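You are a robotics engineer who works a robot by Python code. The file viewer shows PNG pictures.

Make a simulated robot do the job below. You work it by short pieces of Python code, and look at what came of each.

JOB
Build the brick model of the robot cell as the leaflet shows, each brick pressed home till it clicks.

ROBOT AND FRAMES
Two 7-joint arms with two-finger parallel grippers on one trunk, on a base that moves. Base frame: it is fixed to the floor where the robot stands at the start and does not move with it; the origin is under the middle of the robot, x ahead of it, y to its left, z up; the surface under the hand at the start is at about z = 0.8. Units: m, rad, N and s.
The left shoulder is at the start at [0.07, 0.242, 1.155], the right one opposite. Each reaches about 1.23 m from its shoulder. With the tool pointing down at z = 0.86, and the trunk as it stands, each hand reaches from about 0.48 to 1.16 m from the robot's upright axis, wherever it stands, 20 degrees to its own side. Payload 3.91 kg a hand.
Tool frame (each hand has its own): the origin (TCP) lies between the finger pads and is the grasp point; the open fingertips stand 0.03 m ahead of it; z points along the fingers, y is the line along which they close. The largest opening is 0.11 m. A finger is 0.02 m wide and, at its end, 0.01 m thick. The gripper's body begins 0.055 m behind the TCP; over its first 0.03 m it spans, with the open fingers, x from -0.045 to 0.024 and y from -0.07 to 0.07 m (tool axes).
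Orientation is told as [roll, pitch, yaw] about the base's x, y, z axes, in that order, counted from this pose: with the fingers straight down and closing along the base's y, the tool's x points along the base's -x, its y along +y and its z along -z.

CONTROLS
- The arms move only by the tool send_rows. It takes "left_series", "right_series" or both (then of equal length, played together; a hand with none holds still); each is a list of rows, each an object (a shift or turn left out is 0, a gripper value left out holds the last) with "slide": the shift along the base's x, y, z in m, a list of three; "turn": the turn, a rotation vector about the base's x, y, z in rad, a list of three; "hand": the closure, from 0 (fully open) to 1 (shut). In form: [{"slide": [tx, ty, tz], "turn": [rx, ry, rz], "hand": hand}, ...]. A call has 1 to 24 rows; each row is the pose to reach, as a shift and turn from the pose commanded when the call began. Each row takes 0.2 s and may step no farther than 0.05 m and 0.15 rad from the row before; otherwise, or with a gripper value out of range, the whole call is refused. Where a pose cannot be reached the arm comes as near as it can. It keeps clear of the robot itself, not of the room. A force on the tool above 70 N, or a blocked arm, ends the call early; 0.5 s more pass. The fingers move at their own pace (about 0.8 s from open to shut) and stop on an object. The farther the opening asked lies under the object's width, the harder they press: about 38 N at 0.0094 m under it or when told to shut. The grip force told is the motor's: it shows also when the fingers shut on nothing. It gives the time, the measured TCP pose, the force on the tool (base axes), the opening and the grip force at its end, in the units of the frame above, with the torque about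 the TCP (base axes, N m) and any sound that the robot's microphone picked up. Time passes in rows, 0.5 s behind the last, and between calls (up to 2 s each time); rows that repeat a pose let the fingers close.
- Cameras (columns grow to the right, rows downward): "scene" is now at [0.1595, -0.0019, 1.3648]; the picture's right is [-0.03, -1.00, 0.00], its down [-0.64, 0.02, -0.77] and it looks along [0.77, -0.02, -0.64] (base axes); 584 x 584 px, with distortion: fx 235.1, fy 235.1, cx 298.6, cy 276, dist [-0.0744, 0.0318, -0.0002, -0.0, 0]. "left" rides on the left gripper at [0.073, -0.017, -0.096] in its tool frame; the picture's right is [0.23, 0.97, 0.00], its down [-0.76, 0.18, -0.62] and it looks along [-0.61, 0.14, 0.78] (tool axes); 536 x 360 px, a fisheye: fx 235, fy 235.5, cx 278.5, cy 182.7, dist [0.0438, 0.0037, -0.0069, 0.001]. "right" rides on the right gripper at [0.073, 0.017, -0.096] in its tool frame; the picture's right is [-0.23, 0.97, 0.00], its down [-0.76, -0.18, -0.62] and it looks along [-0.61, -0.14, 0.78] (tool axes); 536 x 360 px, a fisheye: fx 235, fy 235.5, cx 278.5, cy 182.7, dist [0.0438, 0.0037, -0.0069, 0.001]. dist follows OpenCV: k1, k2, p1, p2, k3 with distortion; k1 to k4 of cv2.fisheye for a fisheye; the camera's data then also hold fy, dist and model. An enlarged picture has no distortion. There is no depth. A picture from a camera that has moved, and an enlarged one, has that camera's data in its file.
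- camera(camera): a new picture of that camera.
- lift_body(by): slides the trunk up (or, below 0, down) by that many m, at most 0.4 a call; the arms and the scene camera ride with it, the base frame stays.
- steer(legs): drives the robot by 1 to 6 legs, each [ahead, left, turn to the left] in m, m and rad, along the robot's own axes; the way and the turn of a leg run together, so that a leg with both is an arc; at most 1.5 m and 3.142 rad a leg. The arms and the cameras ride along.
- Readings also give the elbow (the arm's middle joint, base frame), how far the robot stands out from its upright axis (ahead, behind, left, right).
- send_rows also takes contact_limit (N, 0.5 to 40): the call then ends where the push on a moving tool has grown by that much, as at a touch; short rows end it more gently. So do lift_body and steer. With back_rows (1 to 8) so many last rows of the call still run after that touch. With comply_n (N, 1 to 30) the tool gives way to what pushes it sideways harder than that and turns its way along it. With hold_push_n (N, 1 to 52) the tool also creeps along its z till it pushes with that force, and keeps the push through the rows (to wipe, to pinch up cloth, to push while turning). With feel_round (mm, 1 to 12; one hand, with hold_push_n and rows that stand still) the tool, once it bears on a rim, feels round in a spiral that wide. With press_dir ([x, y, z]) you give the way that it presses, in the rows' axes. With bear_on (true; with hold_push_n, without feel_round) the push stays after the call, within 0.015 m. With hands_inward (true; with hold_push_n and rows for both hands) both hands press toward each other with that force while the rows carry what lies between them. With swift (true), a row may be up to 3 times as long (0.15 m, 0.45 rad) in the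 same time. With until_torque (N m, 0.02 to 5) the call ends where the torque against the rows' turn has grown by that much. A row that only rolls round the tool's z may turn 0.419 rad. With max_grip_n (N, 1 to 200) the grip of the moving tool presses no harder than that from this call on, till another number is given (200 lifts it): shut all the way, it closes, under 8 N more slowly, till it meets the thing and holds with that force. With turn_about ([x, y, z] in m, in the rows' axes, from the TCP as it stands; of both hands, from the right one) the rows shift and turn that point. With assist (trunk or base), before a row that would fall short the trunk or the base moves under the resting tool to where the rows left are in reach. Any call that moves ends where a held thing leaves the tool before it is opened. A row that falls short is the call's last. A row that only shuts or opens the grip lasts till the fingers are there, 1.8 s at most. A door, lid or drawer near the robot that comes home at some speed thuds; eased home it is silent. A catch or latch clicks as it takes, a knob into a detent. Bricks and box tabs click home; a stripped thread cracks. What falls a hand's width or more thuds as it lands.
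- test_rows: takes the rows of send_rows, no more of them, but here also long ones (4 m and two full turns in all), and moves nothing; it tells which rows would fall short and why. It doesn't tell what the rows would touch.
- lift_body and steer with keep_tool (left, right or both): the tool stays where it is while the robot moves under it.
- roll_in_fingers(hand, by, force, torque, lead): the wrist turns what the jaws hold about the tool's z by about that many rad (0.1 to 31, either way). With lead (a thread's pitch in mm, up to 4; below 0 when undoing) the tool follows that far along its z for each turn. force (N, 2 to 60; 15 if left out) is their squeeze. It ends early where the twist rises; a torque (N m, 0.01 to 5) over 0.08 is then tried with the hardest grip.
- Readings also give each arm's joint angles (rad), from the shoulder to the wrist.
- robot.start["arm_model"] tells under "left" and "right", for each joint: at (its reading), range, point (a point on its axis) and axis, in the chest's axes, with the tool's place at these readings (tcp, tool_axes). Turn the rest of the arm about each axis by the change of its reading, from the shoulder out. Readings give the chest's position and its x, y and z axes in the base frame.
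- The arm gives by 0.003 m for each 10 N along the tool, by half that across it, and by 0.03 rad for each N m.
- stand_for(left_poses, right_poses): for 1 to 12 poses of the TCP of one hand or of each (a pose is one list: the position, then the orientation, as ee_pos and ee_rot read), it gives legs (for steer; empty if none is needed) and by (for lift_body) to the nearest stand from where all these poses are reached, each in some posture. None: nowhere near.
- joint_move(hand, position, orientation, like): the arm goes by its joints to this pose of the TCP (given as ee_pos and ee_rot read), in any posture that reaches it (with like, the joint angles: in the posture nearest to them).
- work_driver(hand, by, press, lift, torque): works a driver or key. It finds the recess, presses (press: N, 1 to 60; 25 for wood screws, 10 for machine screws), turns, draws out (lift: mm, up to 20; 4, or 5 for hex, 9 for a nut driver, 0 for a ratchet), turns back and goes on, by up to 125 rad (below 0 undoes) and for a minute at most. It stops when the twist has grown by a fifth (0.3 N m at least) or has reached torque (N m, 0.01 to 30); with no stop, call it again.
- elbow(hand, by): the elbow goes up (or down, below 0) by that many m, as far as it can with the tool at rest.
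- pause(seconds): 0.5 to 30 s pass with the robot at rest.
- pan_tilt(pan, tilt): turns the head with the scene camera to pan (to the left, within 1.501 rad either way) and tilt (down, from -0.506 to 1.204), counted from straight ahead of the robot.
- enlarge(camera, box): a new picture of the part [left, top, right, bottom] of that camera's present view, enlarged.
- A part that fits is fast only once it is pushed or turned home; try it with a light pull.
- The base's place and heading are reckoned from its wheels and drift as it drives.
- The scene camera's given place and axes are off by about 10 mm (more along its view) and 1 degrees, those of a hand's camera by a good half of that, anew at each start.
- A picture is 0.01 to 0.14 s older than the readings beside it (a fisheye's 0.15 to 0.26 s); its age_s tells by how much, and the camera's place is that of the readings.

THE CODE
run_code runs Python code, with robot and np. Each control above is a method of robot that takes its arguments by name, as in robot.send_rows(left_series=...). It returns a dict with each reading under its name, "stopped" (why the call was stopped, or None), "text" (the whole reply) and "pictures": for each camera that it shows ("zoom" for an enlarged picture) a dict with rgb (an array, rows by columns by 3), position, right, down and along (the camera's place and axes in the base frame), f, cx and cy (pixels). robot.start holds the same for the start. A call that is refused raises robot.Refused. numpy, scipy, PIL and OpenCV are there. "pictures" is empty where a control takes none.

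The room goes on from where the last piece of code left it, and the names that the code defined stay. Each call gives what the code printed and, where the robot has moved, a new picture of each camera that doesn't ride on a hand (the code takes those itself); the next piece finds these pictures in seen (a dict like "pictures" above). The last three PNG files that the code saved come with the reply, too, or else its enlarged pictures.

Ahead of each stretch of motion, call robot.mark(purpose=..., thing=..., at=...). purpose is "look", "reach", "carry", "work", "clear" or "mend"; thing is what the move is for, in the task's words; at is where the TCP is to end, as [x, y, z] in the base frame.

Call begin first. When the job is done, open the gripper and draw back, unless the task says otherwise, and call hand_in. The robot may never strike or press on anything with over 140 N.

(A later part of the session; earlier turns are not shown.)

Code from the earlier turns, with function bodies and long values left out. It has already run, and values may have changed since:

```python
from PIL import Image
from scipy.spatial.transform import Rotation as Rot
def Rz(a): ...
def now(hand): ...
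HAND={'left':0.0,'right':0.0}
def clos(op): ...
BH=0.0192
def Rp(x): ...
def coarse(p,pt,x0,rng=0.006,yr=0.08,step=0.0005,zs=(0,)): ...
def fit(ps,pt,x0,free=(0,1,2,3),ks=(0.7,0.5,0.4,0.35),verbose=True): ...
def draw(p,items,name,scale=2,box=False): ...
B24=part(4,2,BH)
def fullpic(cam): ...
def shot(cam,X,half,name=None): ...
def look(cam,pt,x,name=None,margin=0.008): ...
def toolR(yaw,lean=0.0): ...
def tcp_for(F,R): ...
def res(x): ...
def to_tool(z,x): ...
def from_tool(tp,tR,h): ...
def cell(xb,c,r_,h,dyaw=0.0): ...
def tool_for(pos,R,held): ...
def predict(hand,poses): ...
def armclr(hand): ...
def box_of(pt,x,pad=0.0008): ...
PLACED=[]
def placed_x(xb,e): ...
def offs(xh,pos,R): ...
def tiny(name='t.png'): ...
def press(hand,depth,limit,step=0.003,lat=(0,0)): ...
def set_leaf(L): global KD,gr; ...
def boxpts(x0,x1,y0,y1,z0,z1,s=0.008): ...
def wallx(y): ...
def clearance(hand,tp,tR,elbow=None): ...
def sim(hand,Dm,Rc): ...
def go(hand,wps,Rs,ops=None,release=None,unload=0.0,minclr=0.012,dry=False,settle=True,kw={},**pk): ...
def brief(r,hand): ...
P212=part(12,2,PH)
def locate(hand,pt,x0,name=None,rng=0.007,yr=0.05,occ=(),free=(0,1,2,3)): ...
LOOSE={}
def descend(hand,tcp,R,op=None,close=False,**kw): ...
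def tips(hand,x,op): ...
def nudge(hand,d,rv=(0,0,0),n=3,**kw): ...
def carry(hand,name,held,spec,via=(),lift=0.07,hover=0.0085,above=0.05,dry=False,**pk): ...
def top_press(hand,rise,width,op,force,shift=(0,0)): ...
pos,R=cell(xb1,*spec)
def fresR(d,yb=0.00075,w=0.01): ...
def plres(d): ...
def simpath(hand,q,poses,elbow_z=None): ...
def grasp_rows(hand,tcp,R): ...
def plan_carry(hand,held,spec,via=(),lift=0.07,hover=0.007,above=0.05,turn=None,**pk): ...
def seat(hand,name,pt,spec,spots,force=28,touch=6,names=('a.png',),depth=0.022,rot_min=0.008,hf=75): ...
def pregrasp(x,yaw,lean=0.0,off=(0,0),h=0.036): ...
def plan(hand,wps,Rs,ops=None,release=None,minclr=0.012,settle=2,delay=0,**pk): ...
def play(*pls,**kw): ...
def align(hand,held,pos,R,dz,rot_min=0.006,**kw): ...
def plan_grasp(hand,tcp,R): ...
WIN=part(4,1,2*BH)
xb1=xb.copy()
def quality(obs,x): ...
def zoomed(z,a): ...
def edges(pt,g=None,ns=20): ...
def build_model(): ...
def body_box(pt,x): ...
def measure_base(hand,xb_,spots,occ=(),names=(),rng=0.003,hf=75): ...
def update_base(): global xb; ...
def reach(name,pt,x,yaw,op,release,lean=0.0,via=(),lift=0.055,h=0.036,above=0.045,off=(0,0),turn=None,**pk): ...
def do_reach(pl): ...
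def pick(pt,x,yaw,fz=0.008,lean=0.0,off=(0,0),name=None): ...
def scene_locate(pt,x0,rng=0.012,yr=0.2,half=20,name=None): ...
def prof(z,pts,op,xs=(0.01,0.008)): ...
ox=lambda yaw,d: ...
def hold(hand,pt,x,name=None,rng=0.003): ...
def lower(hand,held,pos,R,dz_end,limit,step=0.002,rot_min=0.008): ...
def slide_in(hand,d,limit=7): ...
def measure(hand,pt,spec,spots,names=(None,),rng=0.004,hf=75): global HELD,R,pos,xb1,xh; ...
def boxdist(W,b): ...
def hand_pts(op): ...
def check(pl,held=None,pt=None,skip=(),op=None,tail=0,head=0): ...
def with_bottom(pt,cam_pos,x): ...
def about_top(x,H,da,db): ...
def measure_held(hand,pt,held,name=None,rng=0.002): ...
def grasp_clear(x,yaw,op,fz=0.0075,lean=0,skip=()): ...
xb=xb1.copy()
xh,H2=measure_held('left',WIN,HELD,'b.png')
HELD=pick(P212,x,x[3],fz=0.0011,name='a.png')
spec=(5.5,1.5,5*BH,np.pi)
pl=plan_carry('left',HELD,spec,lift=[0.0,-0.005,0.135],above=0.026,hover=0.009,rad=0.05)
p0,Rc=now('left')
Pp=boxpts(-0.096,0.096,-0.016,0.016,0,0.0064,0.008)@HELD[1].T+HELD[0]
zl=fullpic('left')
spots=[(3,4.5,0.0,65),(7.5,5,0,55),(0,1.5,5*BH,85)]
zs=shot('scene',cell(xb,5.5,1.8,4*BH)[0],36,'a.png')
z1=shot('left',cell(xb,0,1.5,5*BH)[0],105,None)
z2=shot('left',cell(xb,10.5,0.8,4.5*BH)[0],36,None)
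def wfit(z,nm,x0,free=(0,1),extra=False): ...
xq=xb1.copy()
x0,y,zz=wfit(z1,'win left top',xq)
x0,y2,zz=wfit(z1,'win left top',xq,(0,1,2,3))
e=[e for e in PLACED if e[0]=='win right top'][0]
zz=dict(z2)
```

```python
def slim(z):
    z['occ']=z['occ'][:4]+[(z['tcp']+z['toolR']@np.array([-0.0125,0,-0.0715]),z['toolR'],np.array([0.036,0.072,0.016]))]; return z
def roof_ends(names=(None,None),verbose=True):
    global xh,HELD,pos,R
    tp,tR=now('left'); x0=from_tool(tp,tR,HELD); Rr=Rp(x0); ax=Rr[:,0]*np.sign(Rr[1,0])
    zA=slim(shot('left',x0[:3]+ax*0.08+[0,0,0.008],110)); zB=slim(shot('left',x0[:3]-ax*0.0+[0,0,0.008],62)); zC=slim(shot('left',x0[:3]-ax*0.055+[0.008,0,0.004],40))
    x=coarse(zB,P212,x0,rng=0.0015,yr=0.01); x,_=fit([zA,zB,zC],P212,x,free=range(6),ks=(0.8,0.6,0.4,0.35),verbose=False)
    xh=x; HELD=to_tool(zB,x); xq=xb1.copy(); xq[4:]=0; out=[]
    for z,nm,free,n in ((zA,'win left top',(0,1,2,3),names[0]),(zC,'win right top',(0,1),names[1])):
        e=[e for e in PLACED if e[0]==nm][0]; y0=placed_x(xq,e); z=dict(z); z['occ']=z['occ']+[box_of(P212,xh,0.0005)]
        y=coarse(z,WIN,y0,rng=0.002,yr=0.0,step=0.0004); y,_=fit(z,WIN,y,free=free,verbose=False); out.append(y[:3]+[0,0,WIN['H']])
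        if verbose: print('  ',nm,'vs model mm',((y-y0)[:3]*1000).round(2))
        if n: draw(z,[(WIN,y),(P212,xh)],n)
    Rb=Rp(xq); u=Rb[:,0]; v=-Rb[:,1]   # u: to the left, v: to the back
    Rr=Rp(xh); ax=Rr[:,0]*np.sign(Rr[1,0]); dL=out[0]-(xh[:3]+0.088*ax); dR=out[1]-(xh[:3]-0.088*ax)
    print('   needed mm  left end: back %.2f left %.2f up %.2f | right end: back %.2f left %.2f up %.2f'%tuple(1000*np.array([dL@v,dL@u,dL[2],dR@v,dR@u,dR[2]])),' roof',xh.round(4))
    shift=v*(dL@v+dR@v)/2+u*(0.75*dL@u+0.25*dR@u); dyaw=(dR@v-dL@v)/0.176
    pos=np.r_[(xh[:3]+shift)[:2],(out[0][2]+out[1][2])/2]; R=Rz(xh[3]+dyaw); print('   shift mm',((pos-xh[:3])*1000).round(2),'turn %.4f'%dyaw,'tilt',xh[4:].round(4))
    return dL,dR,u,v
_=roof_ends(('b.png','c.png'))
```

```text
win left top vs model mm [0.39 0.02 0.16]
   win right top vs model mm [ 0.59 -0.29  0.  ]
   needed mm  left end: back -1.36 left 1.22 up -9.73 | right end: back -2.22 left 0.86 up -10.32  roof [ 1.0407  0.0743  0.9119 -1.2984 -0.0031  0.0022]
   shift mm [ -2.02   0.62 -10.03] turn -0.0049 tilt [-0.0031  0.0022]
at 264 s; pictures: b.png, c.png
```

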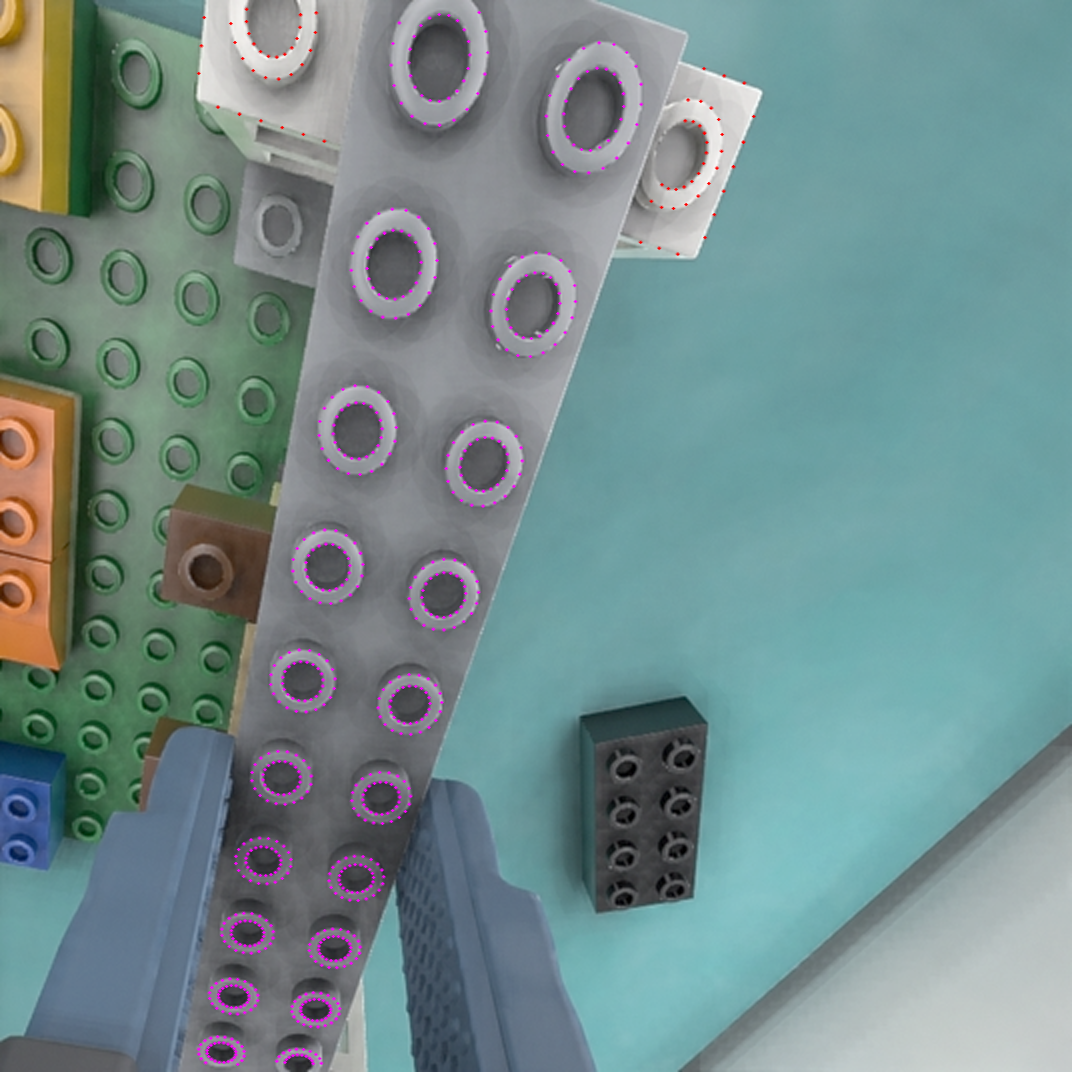

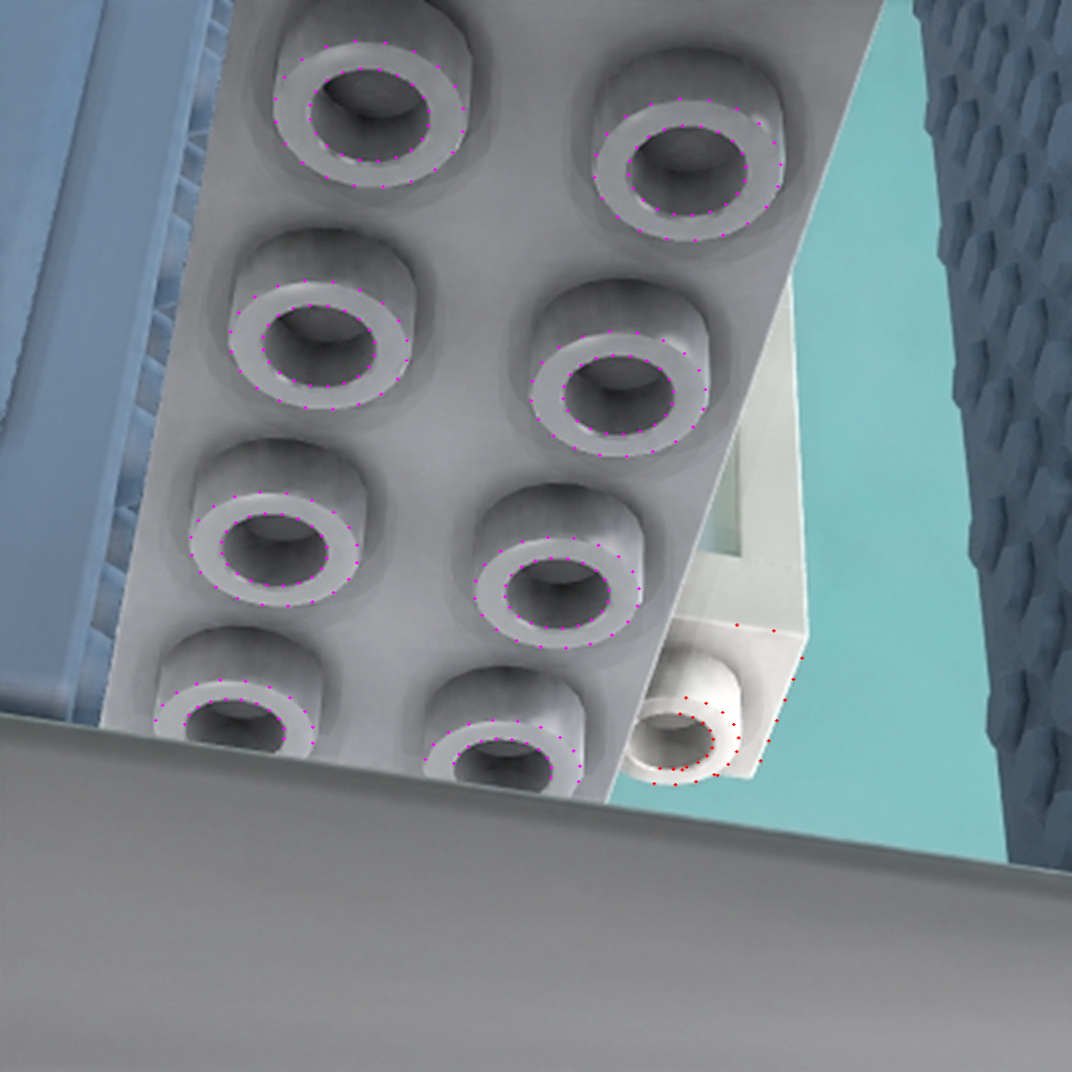

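```python
robot.mark(purpose='work',thing='press the long grey plate home',at=tool_for(pos,R,HELD)[0].round(4).tolist())
d=pos-xh[:3]; d[2]+=0.0062; dy=-0.0052
rows=[{'slide':(d*f_).tolist(),'turn':[0,0,dy*min(1,1.5*f_)]} for f_ in (0.65,1,1,1,1)]
r=robot.send_rows(left_series=rows); brief(r,'left')
xb1=measure_base('left',xb1,spots[:2],[box_of(P212,xh)],rng=0.003)
_=roof_ends()
```

```text
t 265.2 pos [1.04, 0.0736, 0.9389] rot [0.003, -0.002, -1.31] F [-0.3, -0.5, -0.6] T [0.02, -0.01, -0.02] open 0.0306 37.9 elbow [0.9129, 0.558, 1.2195] stop 
  plate [ 1.0079  0.0682  0.799   1.8395 -0.0012  0.0022] quality 0.50
   win left top vs model mm [ 0.23 -0.15  0.46]
   win right top vs model mm [ 0.29 -0.4   0.  ]
   needed mm  left end: back -0.68 left -0.25 up -5.76 | right end: back -0.05 left -0.50 up -6.28  roof [ 1.0393  0.0769  0.9077 -1.3058 -0.0008  0.0016]
   shift mm [-0.27 -0.4  -6.02] turn 0.0036 tilt [-0.0008  0.0016]
at 265 s; pictures: scene, 1443_zoom.png, 1445_zoom.png, 1447_zoom.png
```

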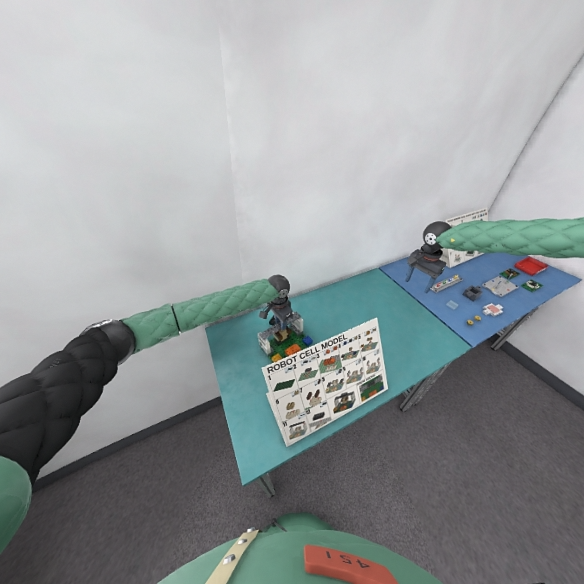

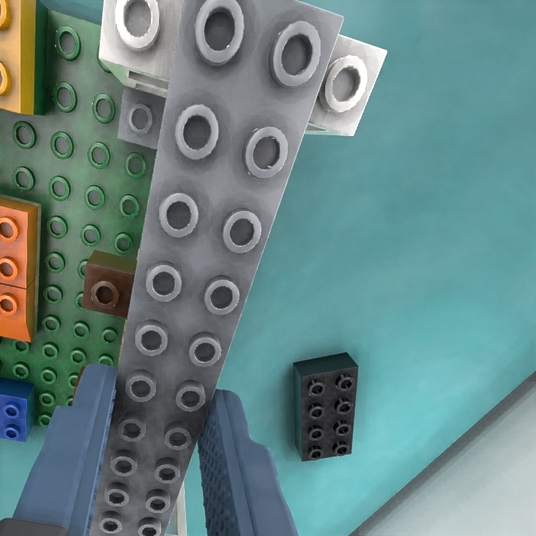

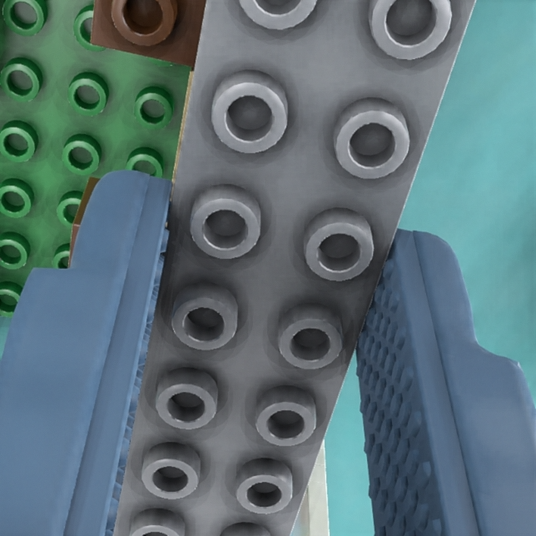

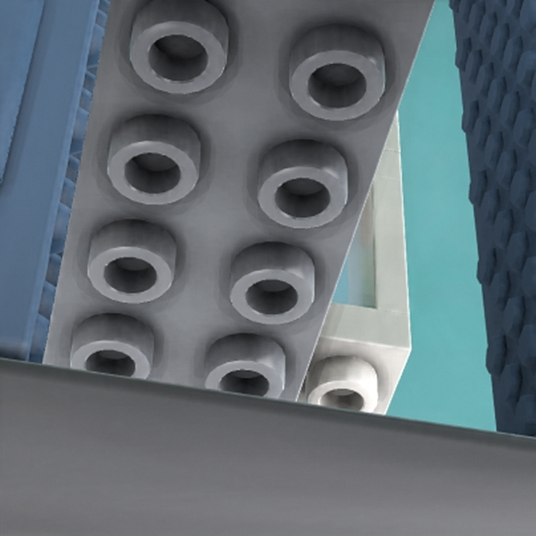

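```python
d=pos-xh[:3]
rows=[{'slide':[d[0],d[1],z_],'turn':[0,0,0.0022]} for z_ in (-0.0005,-0.002,-0.004,-0.006,-0.008,-0.010)]
r=robot.send_rows(left_series=rows,contact_limit=6); brief(r,'left')
xb1=measure_base('left',xb1,spots[:2],[box_of(P212,xh)],rng=0.003)
_=roof_ends(('b.png','c.png'))
zs=shot('scene',cell(xb,5.5,1.8,4*BH)[0],36,'a.png'); Image.fromarray(zs['rgb']).resize((1168,1168),Image.BICUBIC).save('a.png')
```

```text
t 266.7 pos [1.0398, 0.0728, 0.9351] rot [0.003, 0.0, -1.308] F [0.6, -1.7, -1.5] T [0.06, 0.01, 0.01] open 0.0306 37.7 elbow [0.9098, 0.5616, 1.2171] stop stopped in row 5 (left hand): the force on the tool changed by as much as w
  plate [ 1.008   0.0658  0.7999  1.8364 -0.0025  0.0034] quality 0.50
   win left top vs model mm [0.34 0.26 0.11]
   win right top vs model mm [  7996.11 -29396.87      0.  ]
   needed mm  left end: back -0.01 left 0.01 up -2.92 | right end: back -1.99 left -30465.10 up -3.16  roof [ 1.0391  0.0744  0.9054 -1.3057 -0.0017  0.0035]
   shift mm [ 1998.47 -7349.4     -3.04] turn -0.0112 tilt [-0.0017  0.0035]
at 267 s; pictures: scene, b.png, c.png, a.png
```

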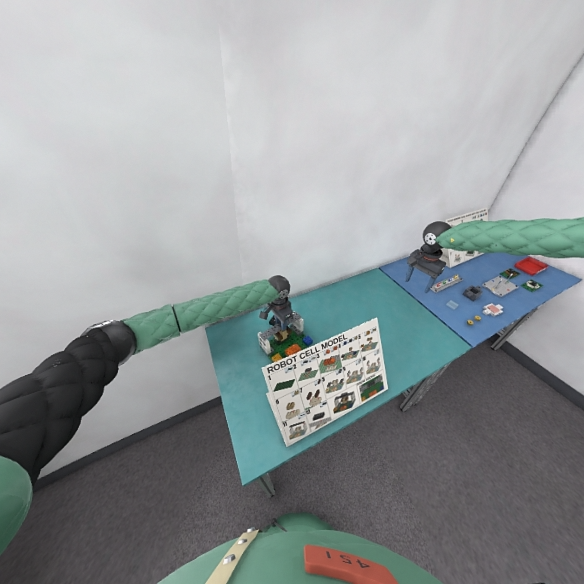

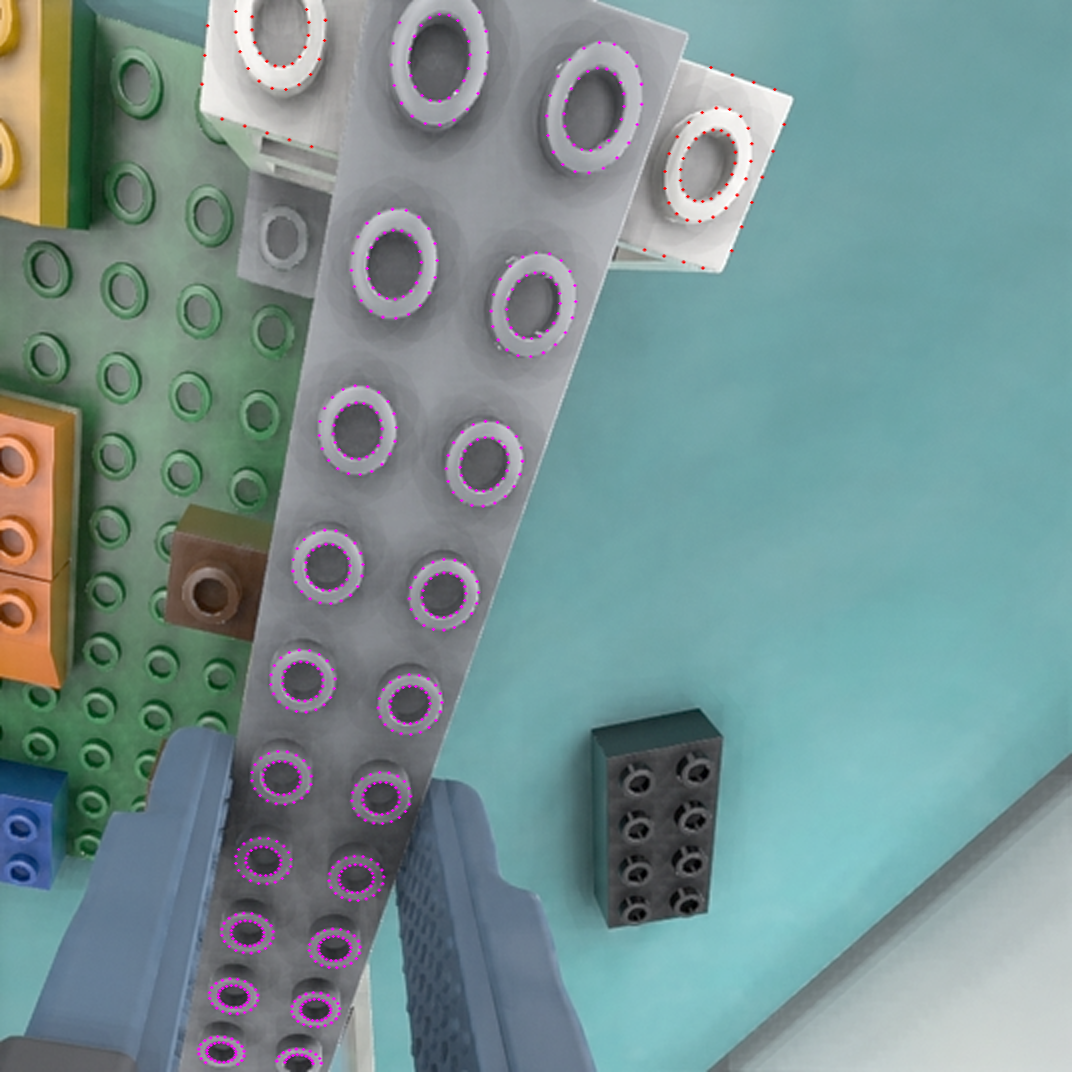

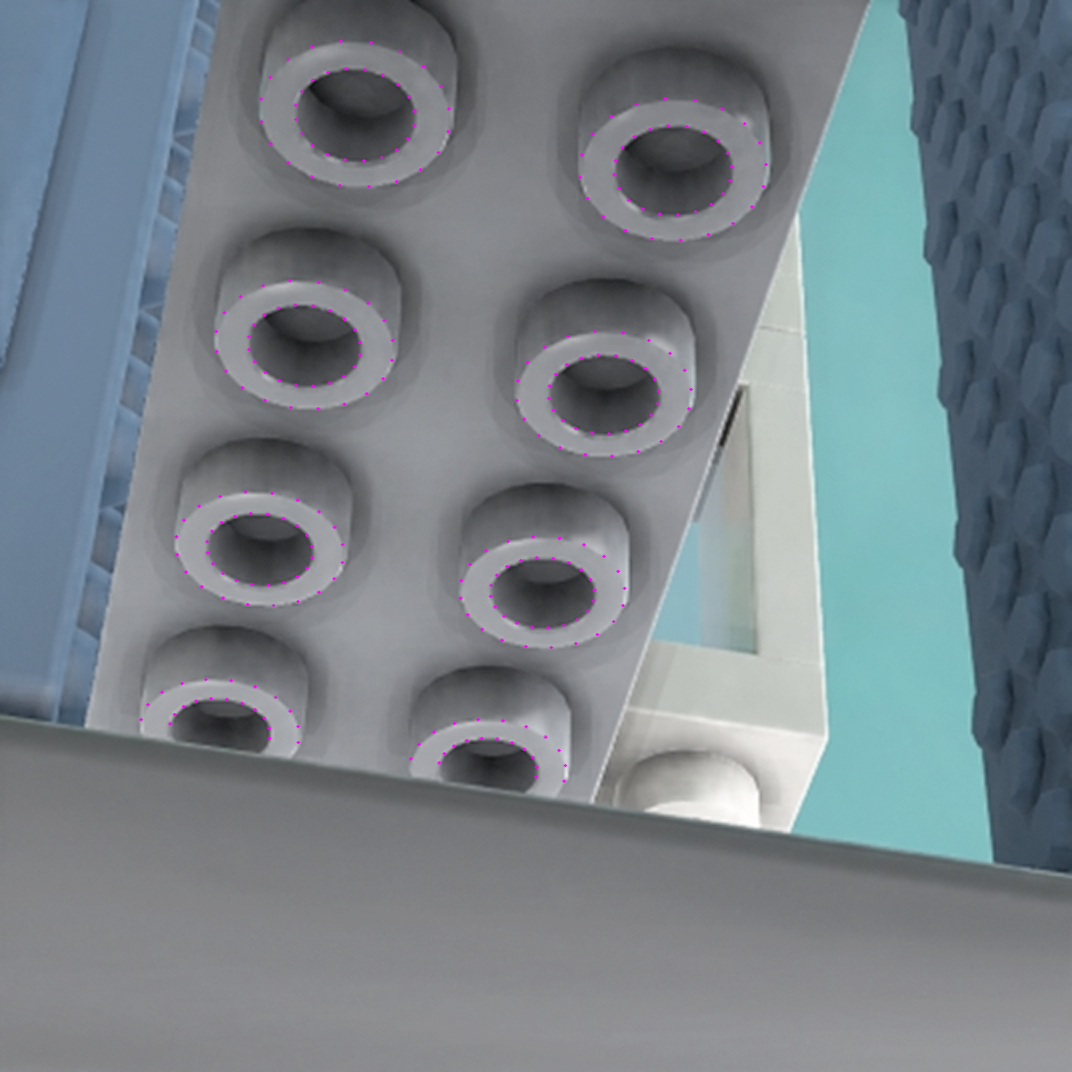

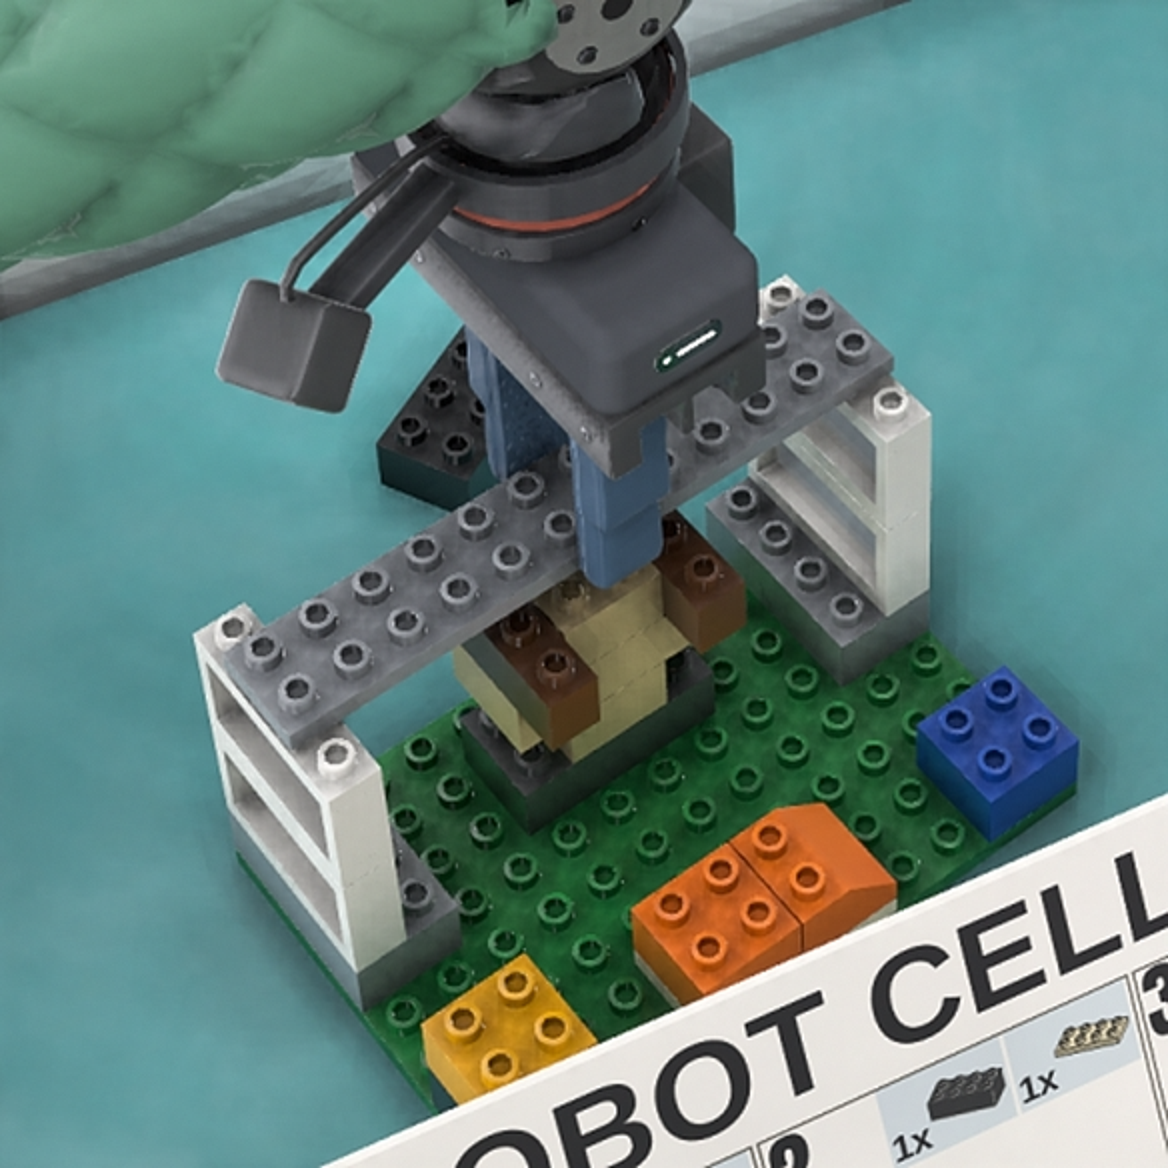

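```python
r=press('left',0.022,28)
def roof_state():
    global xh,HELD,xb1
    tp,tR=now('left'); x0=from_tool(tp,tR,HELD); Rr=Rp(x0); ax=Rr[:,0]*np.sign(Rr[1,0])
    zA=slim(shot('left',x0[:3]+ax*0.08+[0,0,0.008],110)); zB=slim(shot('left',x0[:3]+[0,0,0.008],62)); zC=slim(shot('left',x0[:3]-ax*0.055+[0.008,0,0.004],40))
    best=None
    for dz in (0,0.001,0.002,0.003):
        x=coarse(zB,P212,x0+np.array([0,0,dz,0,0,0]),rng=0.0015,yr=0.01); x,obs=fit([zA,zB,zC],P212,x,free=range(6),ks=(0.8,0.6,0.4,0.35),verbose=False); q=quality(obs,x)
        if best is None or q>best[0]: best=(q,x)
    xh=best[1]; H2=to_tool(zB,xh); print('  quality %.2f slip mm'%best[0],((H2[0]-HELD[0])*1000).round(2)); HELD=H2
    xb1=measure_base('left',xb1,spots[:2],[box_of(P212,xh)],rng=0.003); p_,R_=cell(xb1,*spec); offs(xh,p_,R_)
    for c in (0,11):
        a=cell(xb1,c,1.5,5*BH)[0]; b=xh[:3]+Rp(xh)@(R_.T@(a-p_)); print('  end at col',c,((a-b)*1000).round(2))
    draw(zA,[(P212,xh)],'b.png')
roof_state()
zs=shot('scene',cell(xb,5.5,1.8,4*BH)[0],36,'a.png'); Image.fromarray(zs['rgb']).resize((1168,1168),Image.BICUBIC).save('a.png')
```

```text
t 268.7 pos [1.0387, 0.0716, 0.933] rot [0.004, -0.002, -1.31] F [2.6, -1.5, 1.7] T [-0.03, 0.01, -0.03] open 0.0306 38.3 elbow [0.9105, 0.5578, 1.2187] stop stopped in row 7 (left hand): the force on the tool changed by as much as w
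  >> ['heard: click']
  quality 0.76 slip mm [-0.01 -0.    0.01]
  plate [ 1.0065  0.0669  0.7991  1.8362 -0.0035  0.003 ] quality 0.52
offset mm [-0.06  0.51 -0.41] rot [-0.0007 -0.0008  0.001 ]
  end at col 0 [-0.14  0.49 -0.49]
  end at col 11 [ 0.03  0.53 -0.34]
at 269 s; pictures: scene, b.png, a.png
```

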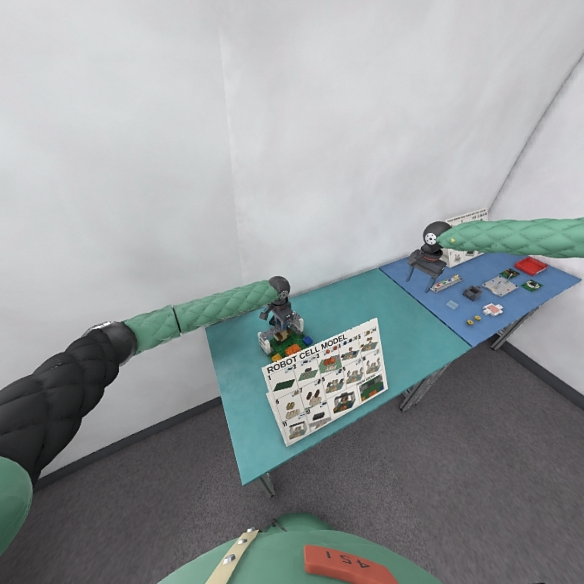

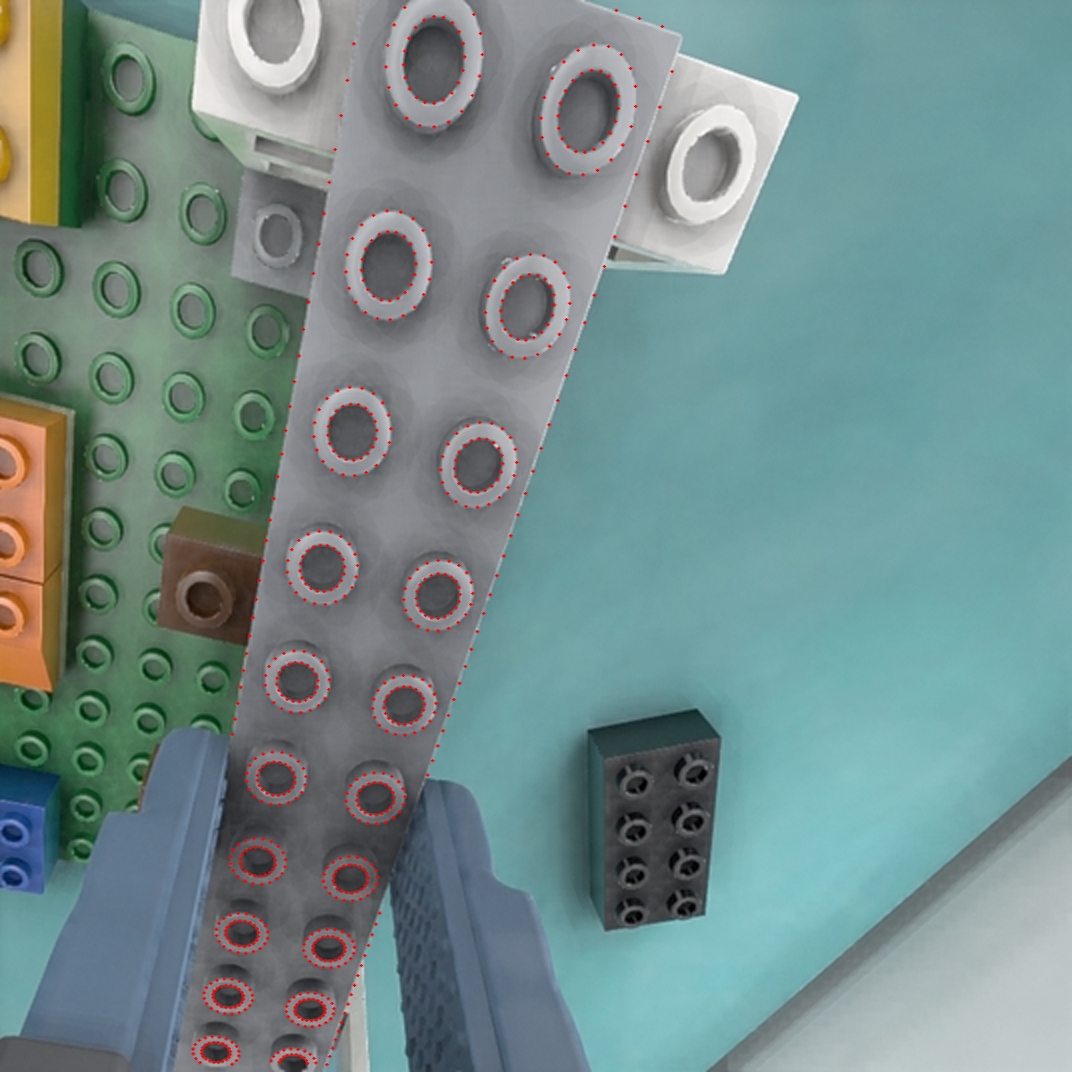

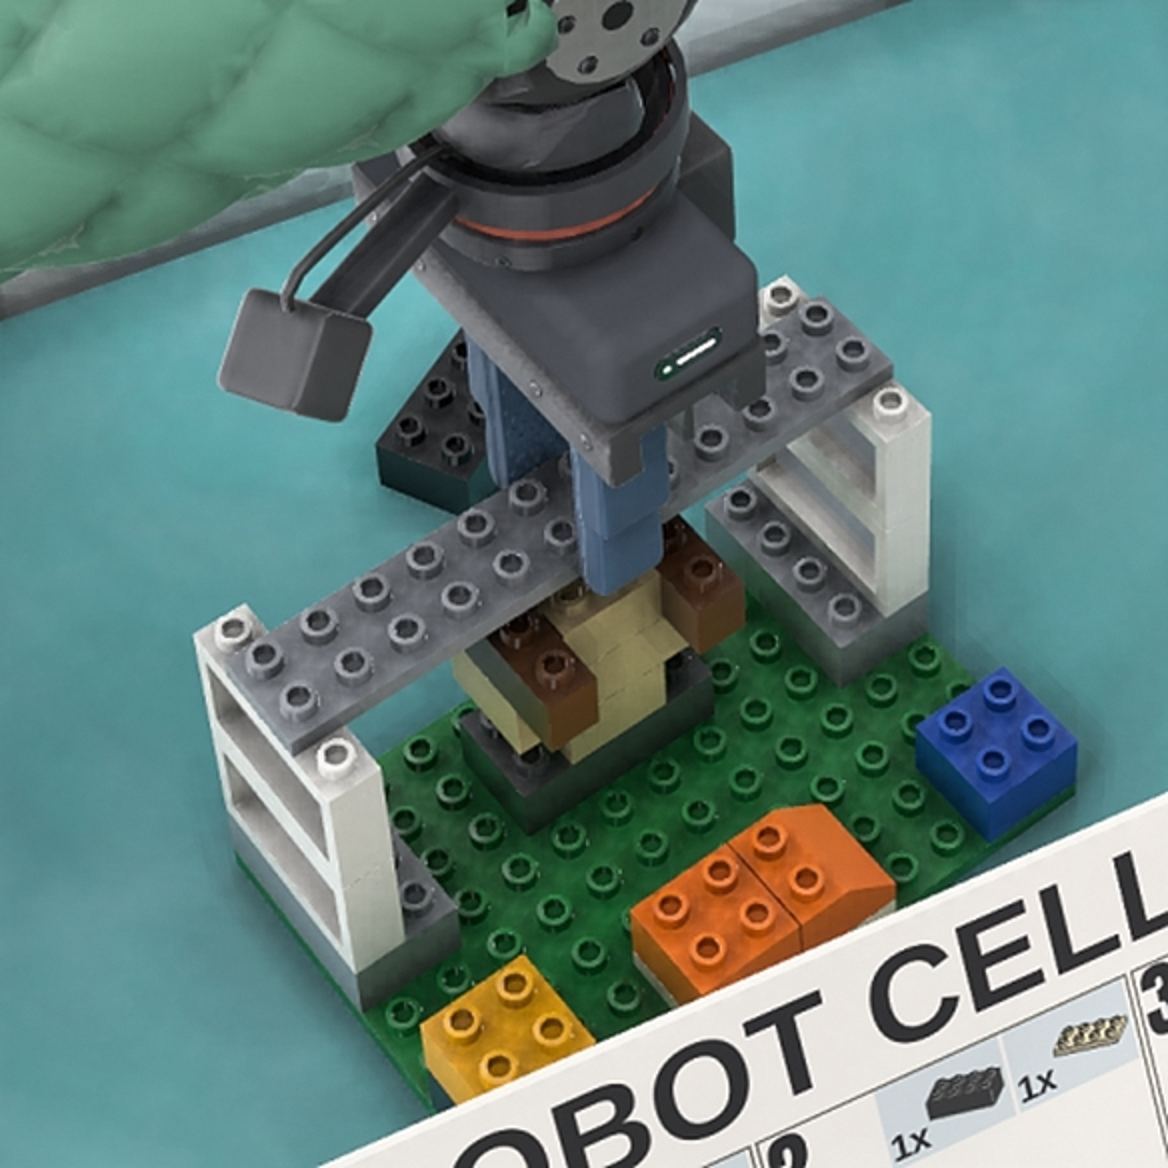

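```python
print(r['text'][-400:])
ims=[]
for c in (0,11):
    z=shot('scene',cell(xb,c,1.8,5*BH)[0],12); ims.append(np.array(Image.fromarray(z['rgb']).resize((640,640),Image.BICUBIC)))
Image.fromarray(np.hstack(ims)).save('a.png')
z=shot('left',cell(xb1,0,2.6,5*BH)[0],45,'b.png')
e=[e for e in PLACED if e[0]=='win left top'][0]; zA=slim(shot('left',cell(xb1,0.5,1.5,5*BH)[0],110)); zA['occ']+=[box_of(P212,xh,0.0005)]
y0=placed_x(xb1,e); y=coarse(zA,WIN,y0,rng=0.002,yr=0.0,step=0.0004); y,_=fit(zA,WIN,y,free=(0,1,2,3))
Rr=Rp(xh); ax=Rr[:,0]*np.sign(Rr[1,0]); print('left end gap mm',((xh[:3]+0.088*ax-y[:3]-[0,0,WIN['H']])*1000).round(2))
```

```text
887, 0.3268, -0.376]
stands out: [0.874, 0.27, 0.536, 0.779]
chest position: [0.3013, 0.3152, 1.4875]
chest axes: [[0.9271, -0.3748, -0.0108], [0.3748, 0.9271, 0.0027], [0.009, -0.0066, 0.9999]]
head pan, tilt: [-0.031, 0.682]
heard: click
stopped in row 7 (left hand): the force on the tool changed by as much as was asked; the commanded pose now lies on the row's line, as far along as the tool got
fit [ 1.0146  0.16    0.8632 -2.8766 -0.0035  0.003 ] n 79 / 84 mad mm 0.051 mm/px 0.286
left end gap mm [ 0.12  0.14 -0.01]
at 269 s; pictures: a.png, b.png
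```

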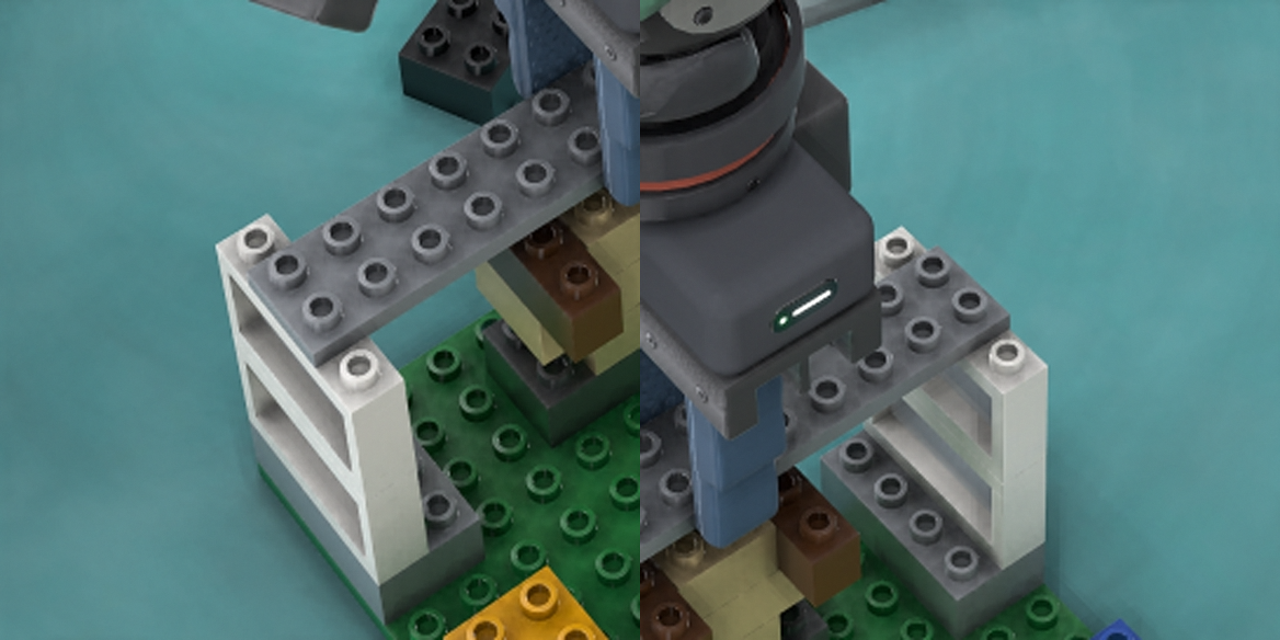

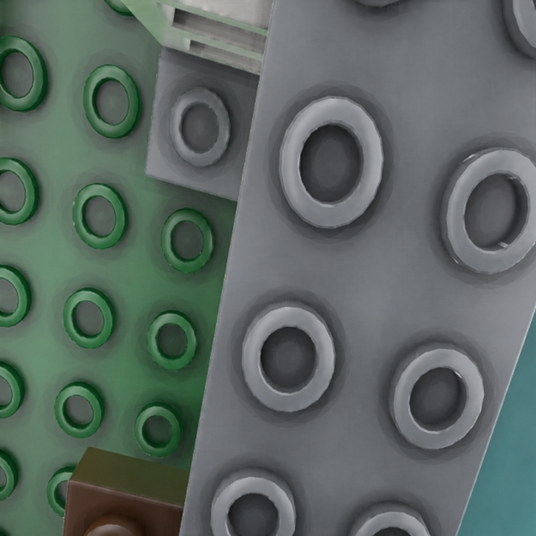

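```python
PLACED.append(('roof',P212,*spec)); update_base(); print(xb.round(4))
zq=look('left',B24,LOOSE['black24'][1]); xk=locate('left',B24,LOOSE['black24'][1],None,rng=0.004); print((xk-LOOSE['black24'][1]).round(4))
xk=LOOSE['black24'][1]
print('wall x',wallx(0.07))
for yaw,lean,op in [(xk[3],0,0.05),(xk[3],0.12,0.05),(xk[3]+np.pi/2,0,0.08),(xk[3]-np.pi/2,0,0.08)]:
    print(yaw,lean)
    Rg=toolR(yaw,lean); tg=tcp_for(np.r_[xk[:2],0.8077],Rg); print('  clearance',np.round(clearance('left',tg,Rg),3)); grasp_clear(xk,yaw,op,fz=0.008,lean=lean,skip=('black24',))
```

```text
[1.0077 0.0669 0.7993 1.8367 0.     0.    ]
fit [ 1.1578  0.0665  0.7988 -0.8658  0.      0.    ] n 370 / 392 mad mm 0.037 mm/px 0.180
[-0.0031  0.0009 -0.0012 -0.0019  0.      0.    ]
wall x 1.27166
-0.863846692295689 0
  clearance [0.259 9.    0.028]
  at grasp {'fingers': (0.0429, 'win right top'), 'body': (0.0219, 'roof')}
-0.863846692295689 0.12
  clearance [0.246 9.    0.034]
  at grasp {'fingers': (0.0429, 'win right top'), 'body': (0.0151, 'roof')}
0.7069496344992076 0
  clearance [0.275 9.    0.031]
  at grasp {'fingers': (0.0577, 'tan 2x2 top'), 'body': (0.0108, 'roof')}
-2.4346430190905854 0
  clearance [0.262 9.    0.033]
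  at grasp {'fingers': (0.0577, 'tan 2x2 top'), 'body': (0.0289, 'roof')}
at 269 s; pictures: 1489_zoom.png, 1492_zoom.png
```

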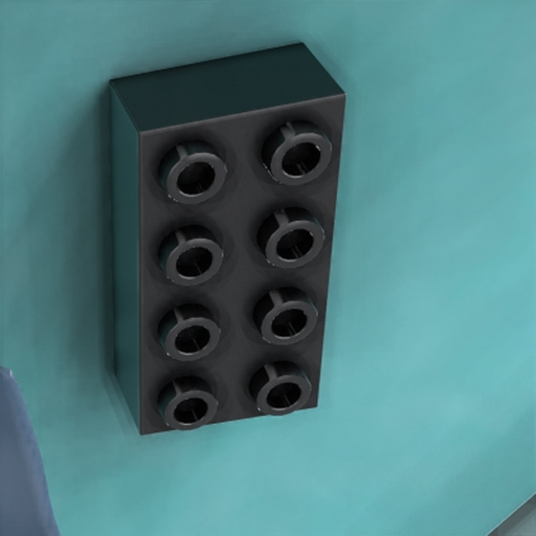

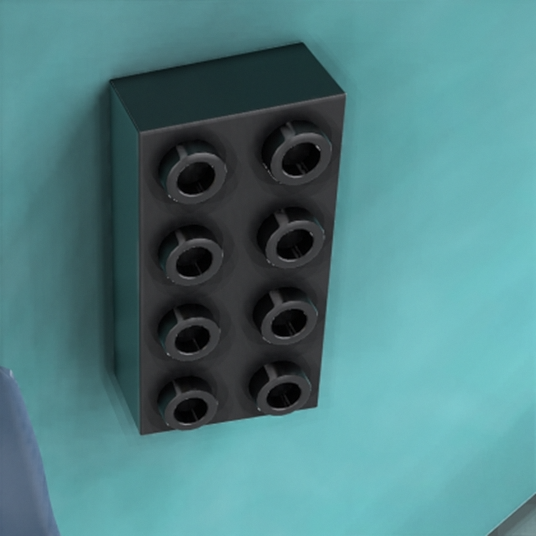

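```python
xk=xk.copy(); xk[0]-=0.0012; yaw=xk[3]
pl=reach('black 2x4 brick',B24,xk,yaw,0.05,0.046,lift=0.042,h=0.034,above=0.075,rad=0.028)
h0=HAND['left']; HAND['left']=clos(0.046); w=check(pl); HAND['left']=h0; print(pl['D'].round(3))
assert w['fingers'][0]>0.006 and w['body'][0]>0.015
r=do_reach(pl)
x=locate('left',B24,xk,'a.png',rng=0.005); print((x-xk).round(4))
zl=fullpic('left'); Image.fromarray(zl['rgb']).resize((1072,720),Image.LANCZOS).save('l.png')
zs=shot('scene',cell(xb,5.5,1.8,3*BH)[0],36,'b.png'); Image.fromarray(zs['rgb']).resize((1168,1168),Image.BICUBIC).save('b.png')
```

```text
plan: 11 rows, hand-leaflet 0.162, forearm-leaflet 0.172, wall 0.029, ik err 0.0000, elbow end [0.9  0.47 1.2 ] q [ 0.97  0.3  -1.32  1.    1.06 -1.31  0.21]
  nearest: {'fingers': (0.0062, 'roof', 1.5), 'body': (0.0247, 'win right top', 12.0)}
[[1.038 0.074 0.932 0.    0.    0.    0.582]
 [1.038 0.074 0.952 0.    0.    0.    0.582]
 [1.058 0.073 0.968 0.    0.    0.073 0.576]
 [1.093 0.07  0.958 0.    0.001 0.202 0.565]
 [1.128 0.068 0.948 0.    0.002 0.33  0.555]
 [1.158 0.066 0.924 0.001 0.002 0.439 0.546]
 [1.16  0.066 0.892 0.001 0.002 0.446 0.545]
 [1.16  0.066 0.872 0.001 0.002 0.446 0.545]
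 [1.16  0.066 0.865 0.001 0.002 0.446 0.545]
 [1.16  0.066 0.864 0.001 0.002 0.446 0.545]
 [1.16  0.066 0.864 0.001 0.002 0.446 0.545]
 [1.16  0.066 0.864 0.001 0.002 0.446 0.545]]
t 271.7 pos [1.1587, 0.066, 0.8632] rot [0.007, -0.002, -0.856] F [0.0, 0.9, 0.6] T [-0.05, -0.02, 0.02] open 0.0496 0.1 elbow [0.8992, 0.4822, 1.1993] stop 
  actual clearance [0.263 0.183 0.03 ] miss mm [-0.7  2.  -0.2]
fit [ 1.1584  0.0663  0.8001 -0.8656  0.      0.    ] n 381 / 392 mad mm 0.040 mm/px 0.189
[-0.0013  0.0007  0.0002 -0.0018  0.      0.    ]
at 272 s; pictures: scene, a.png, l.png, b.png
```

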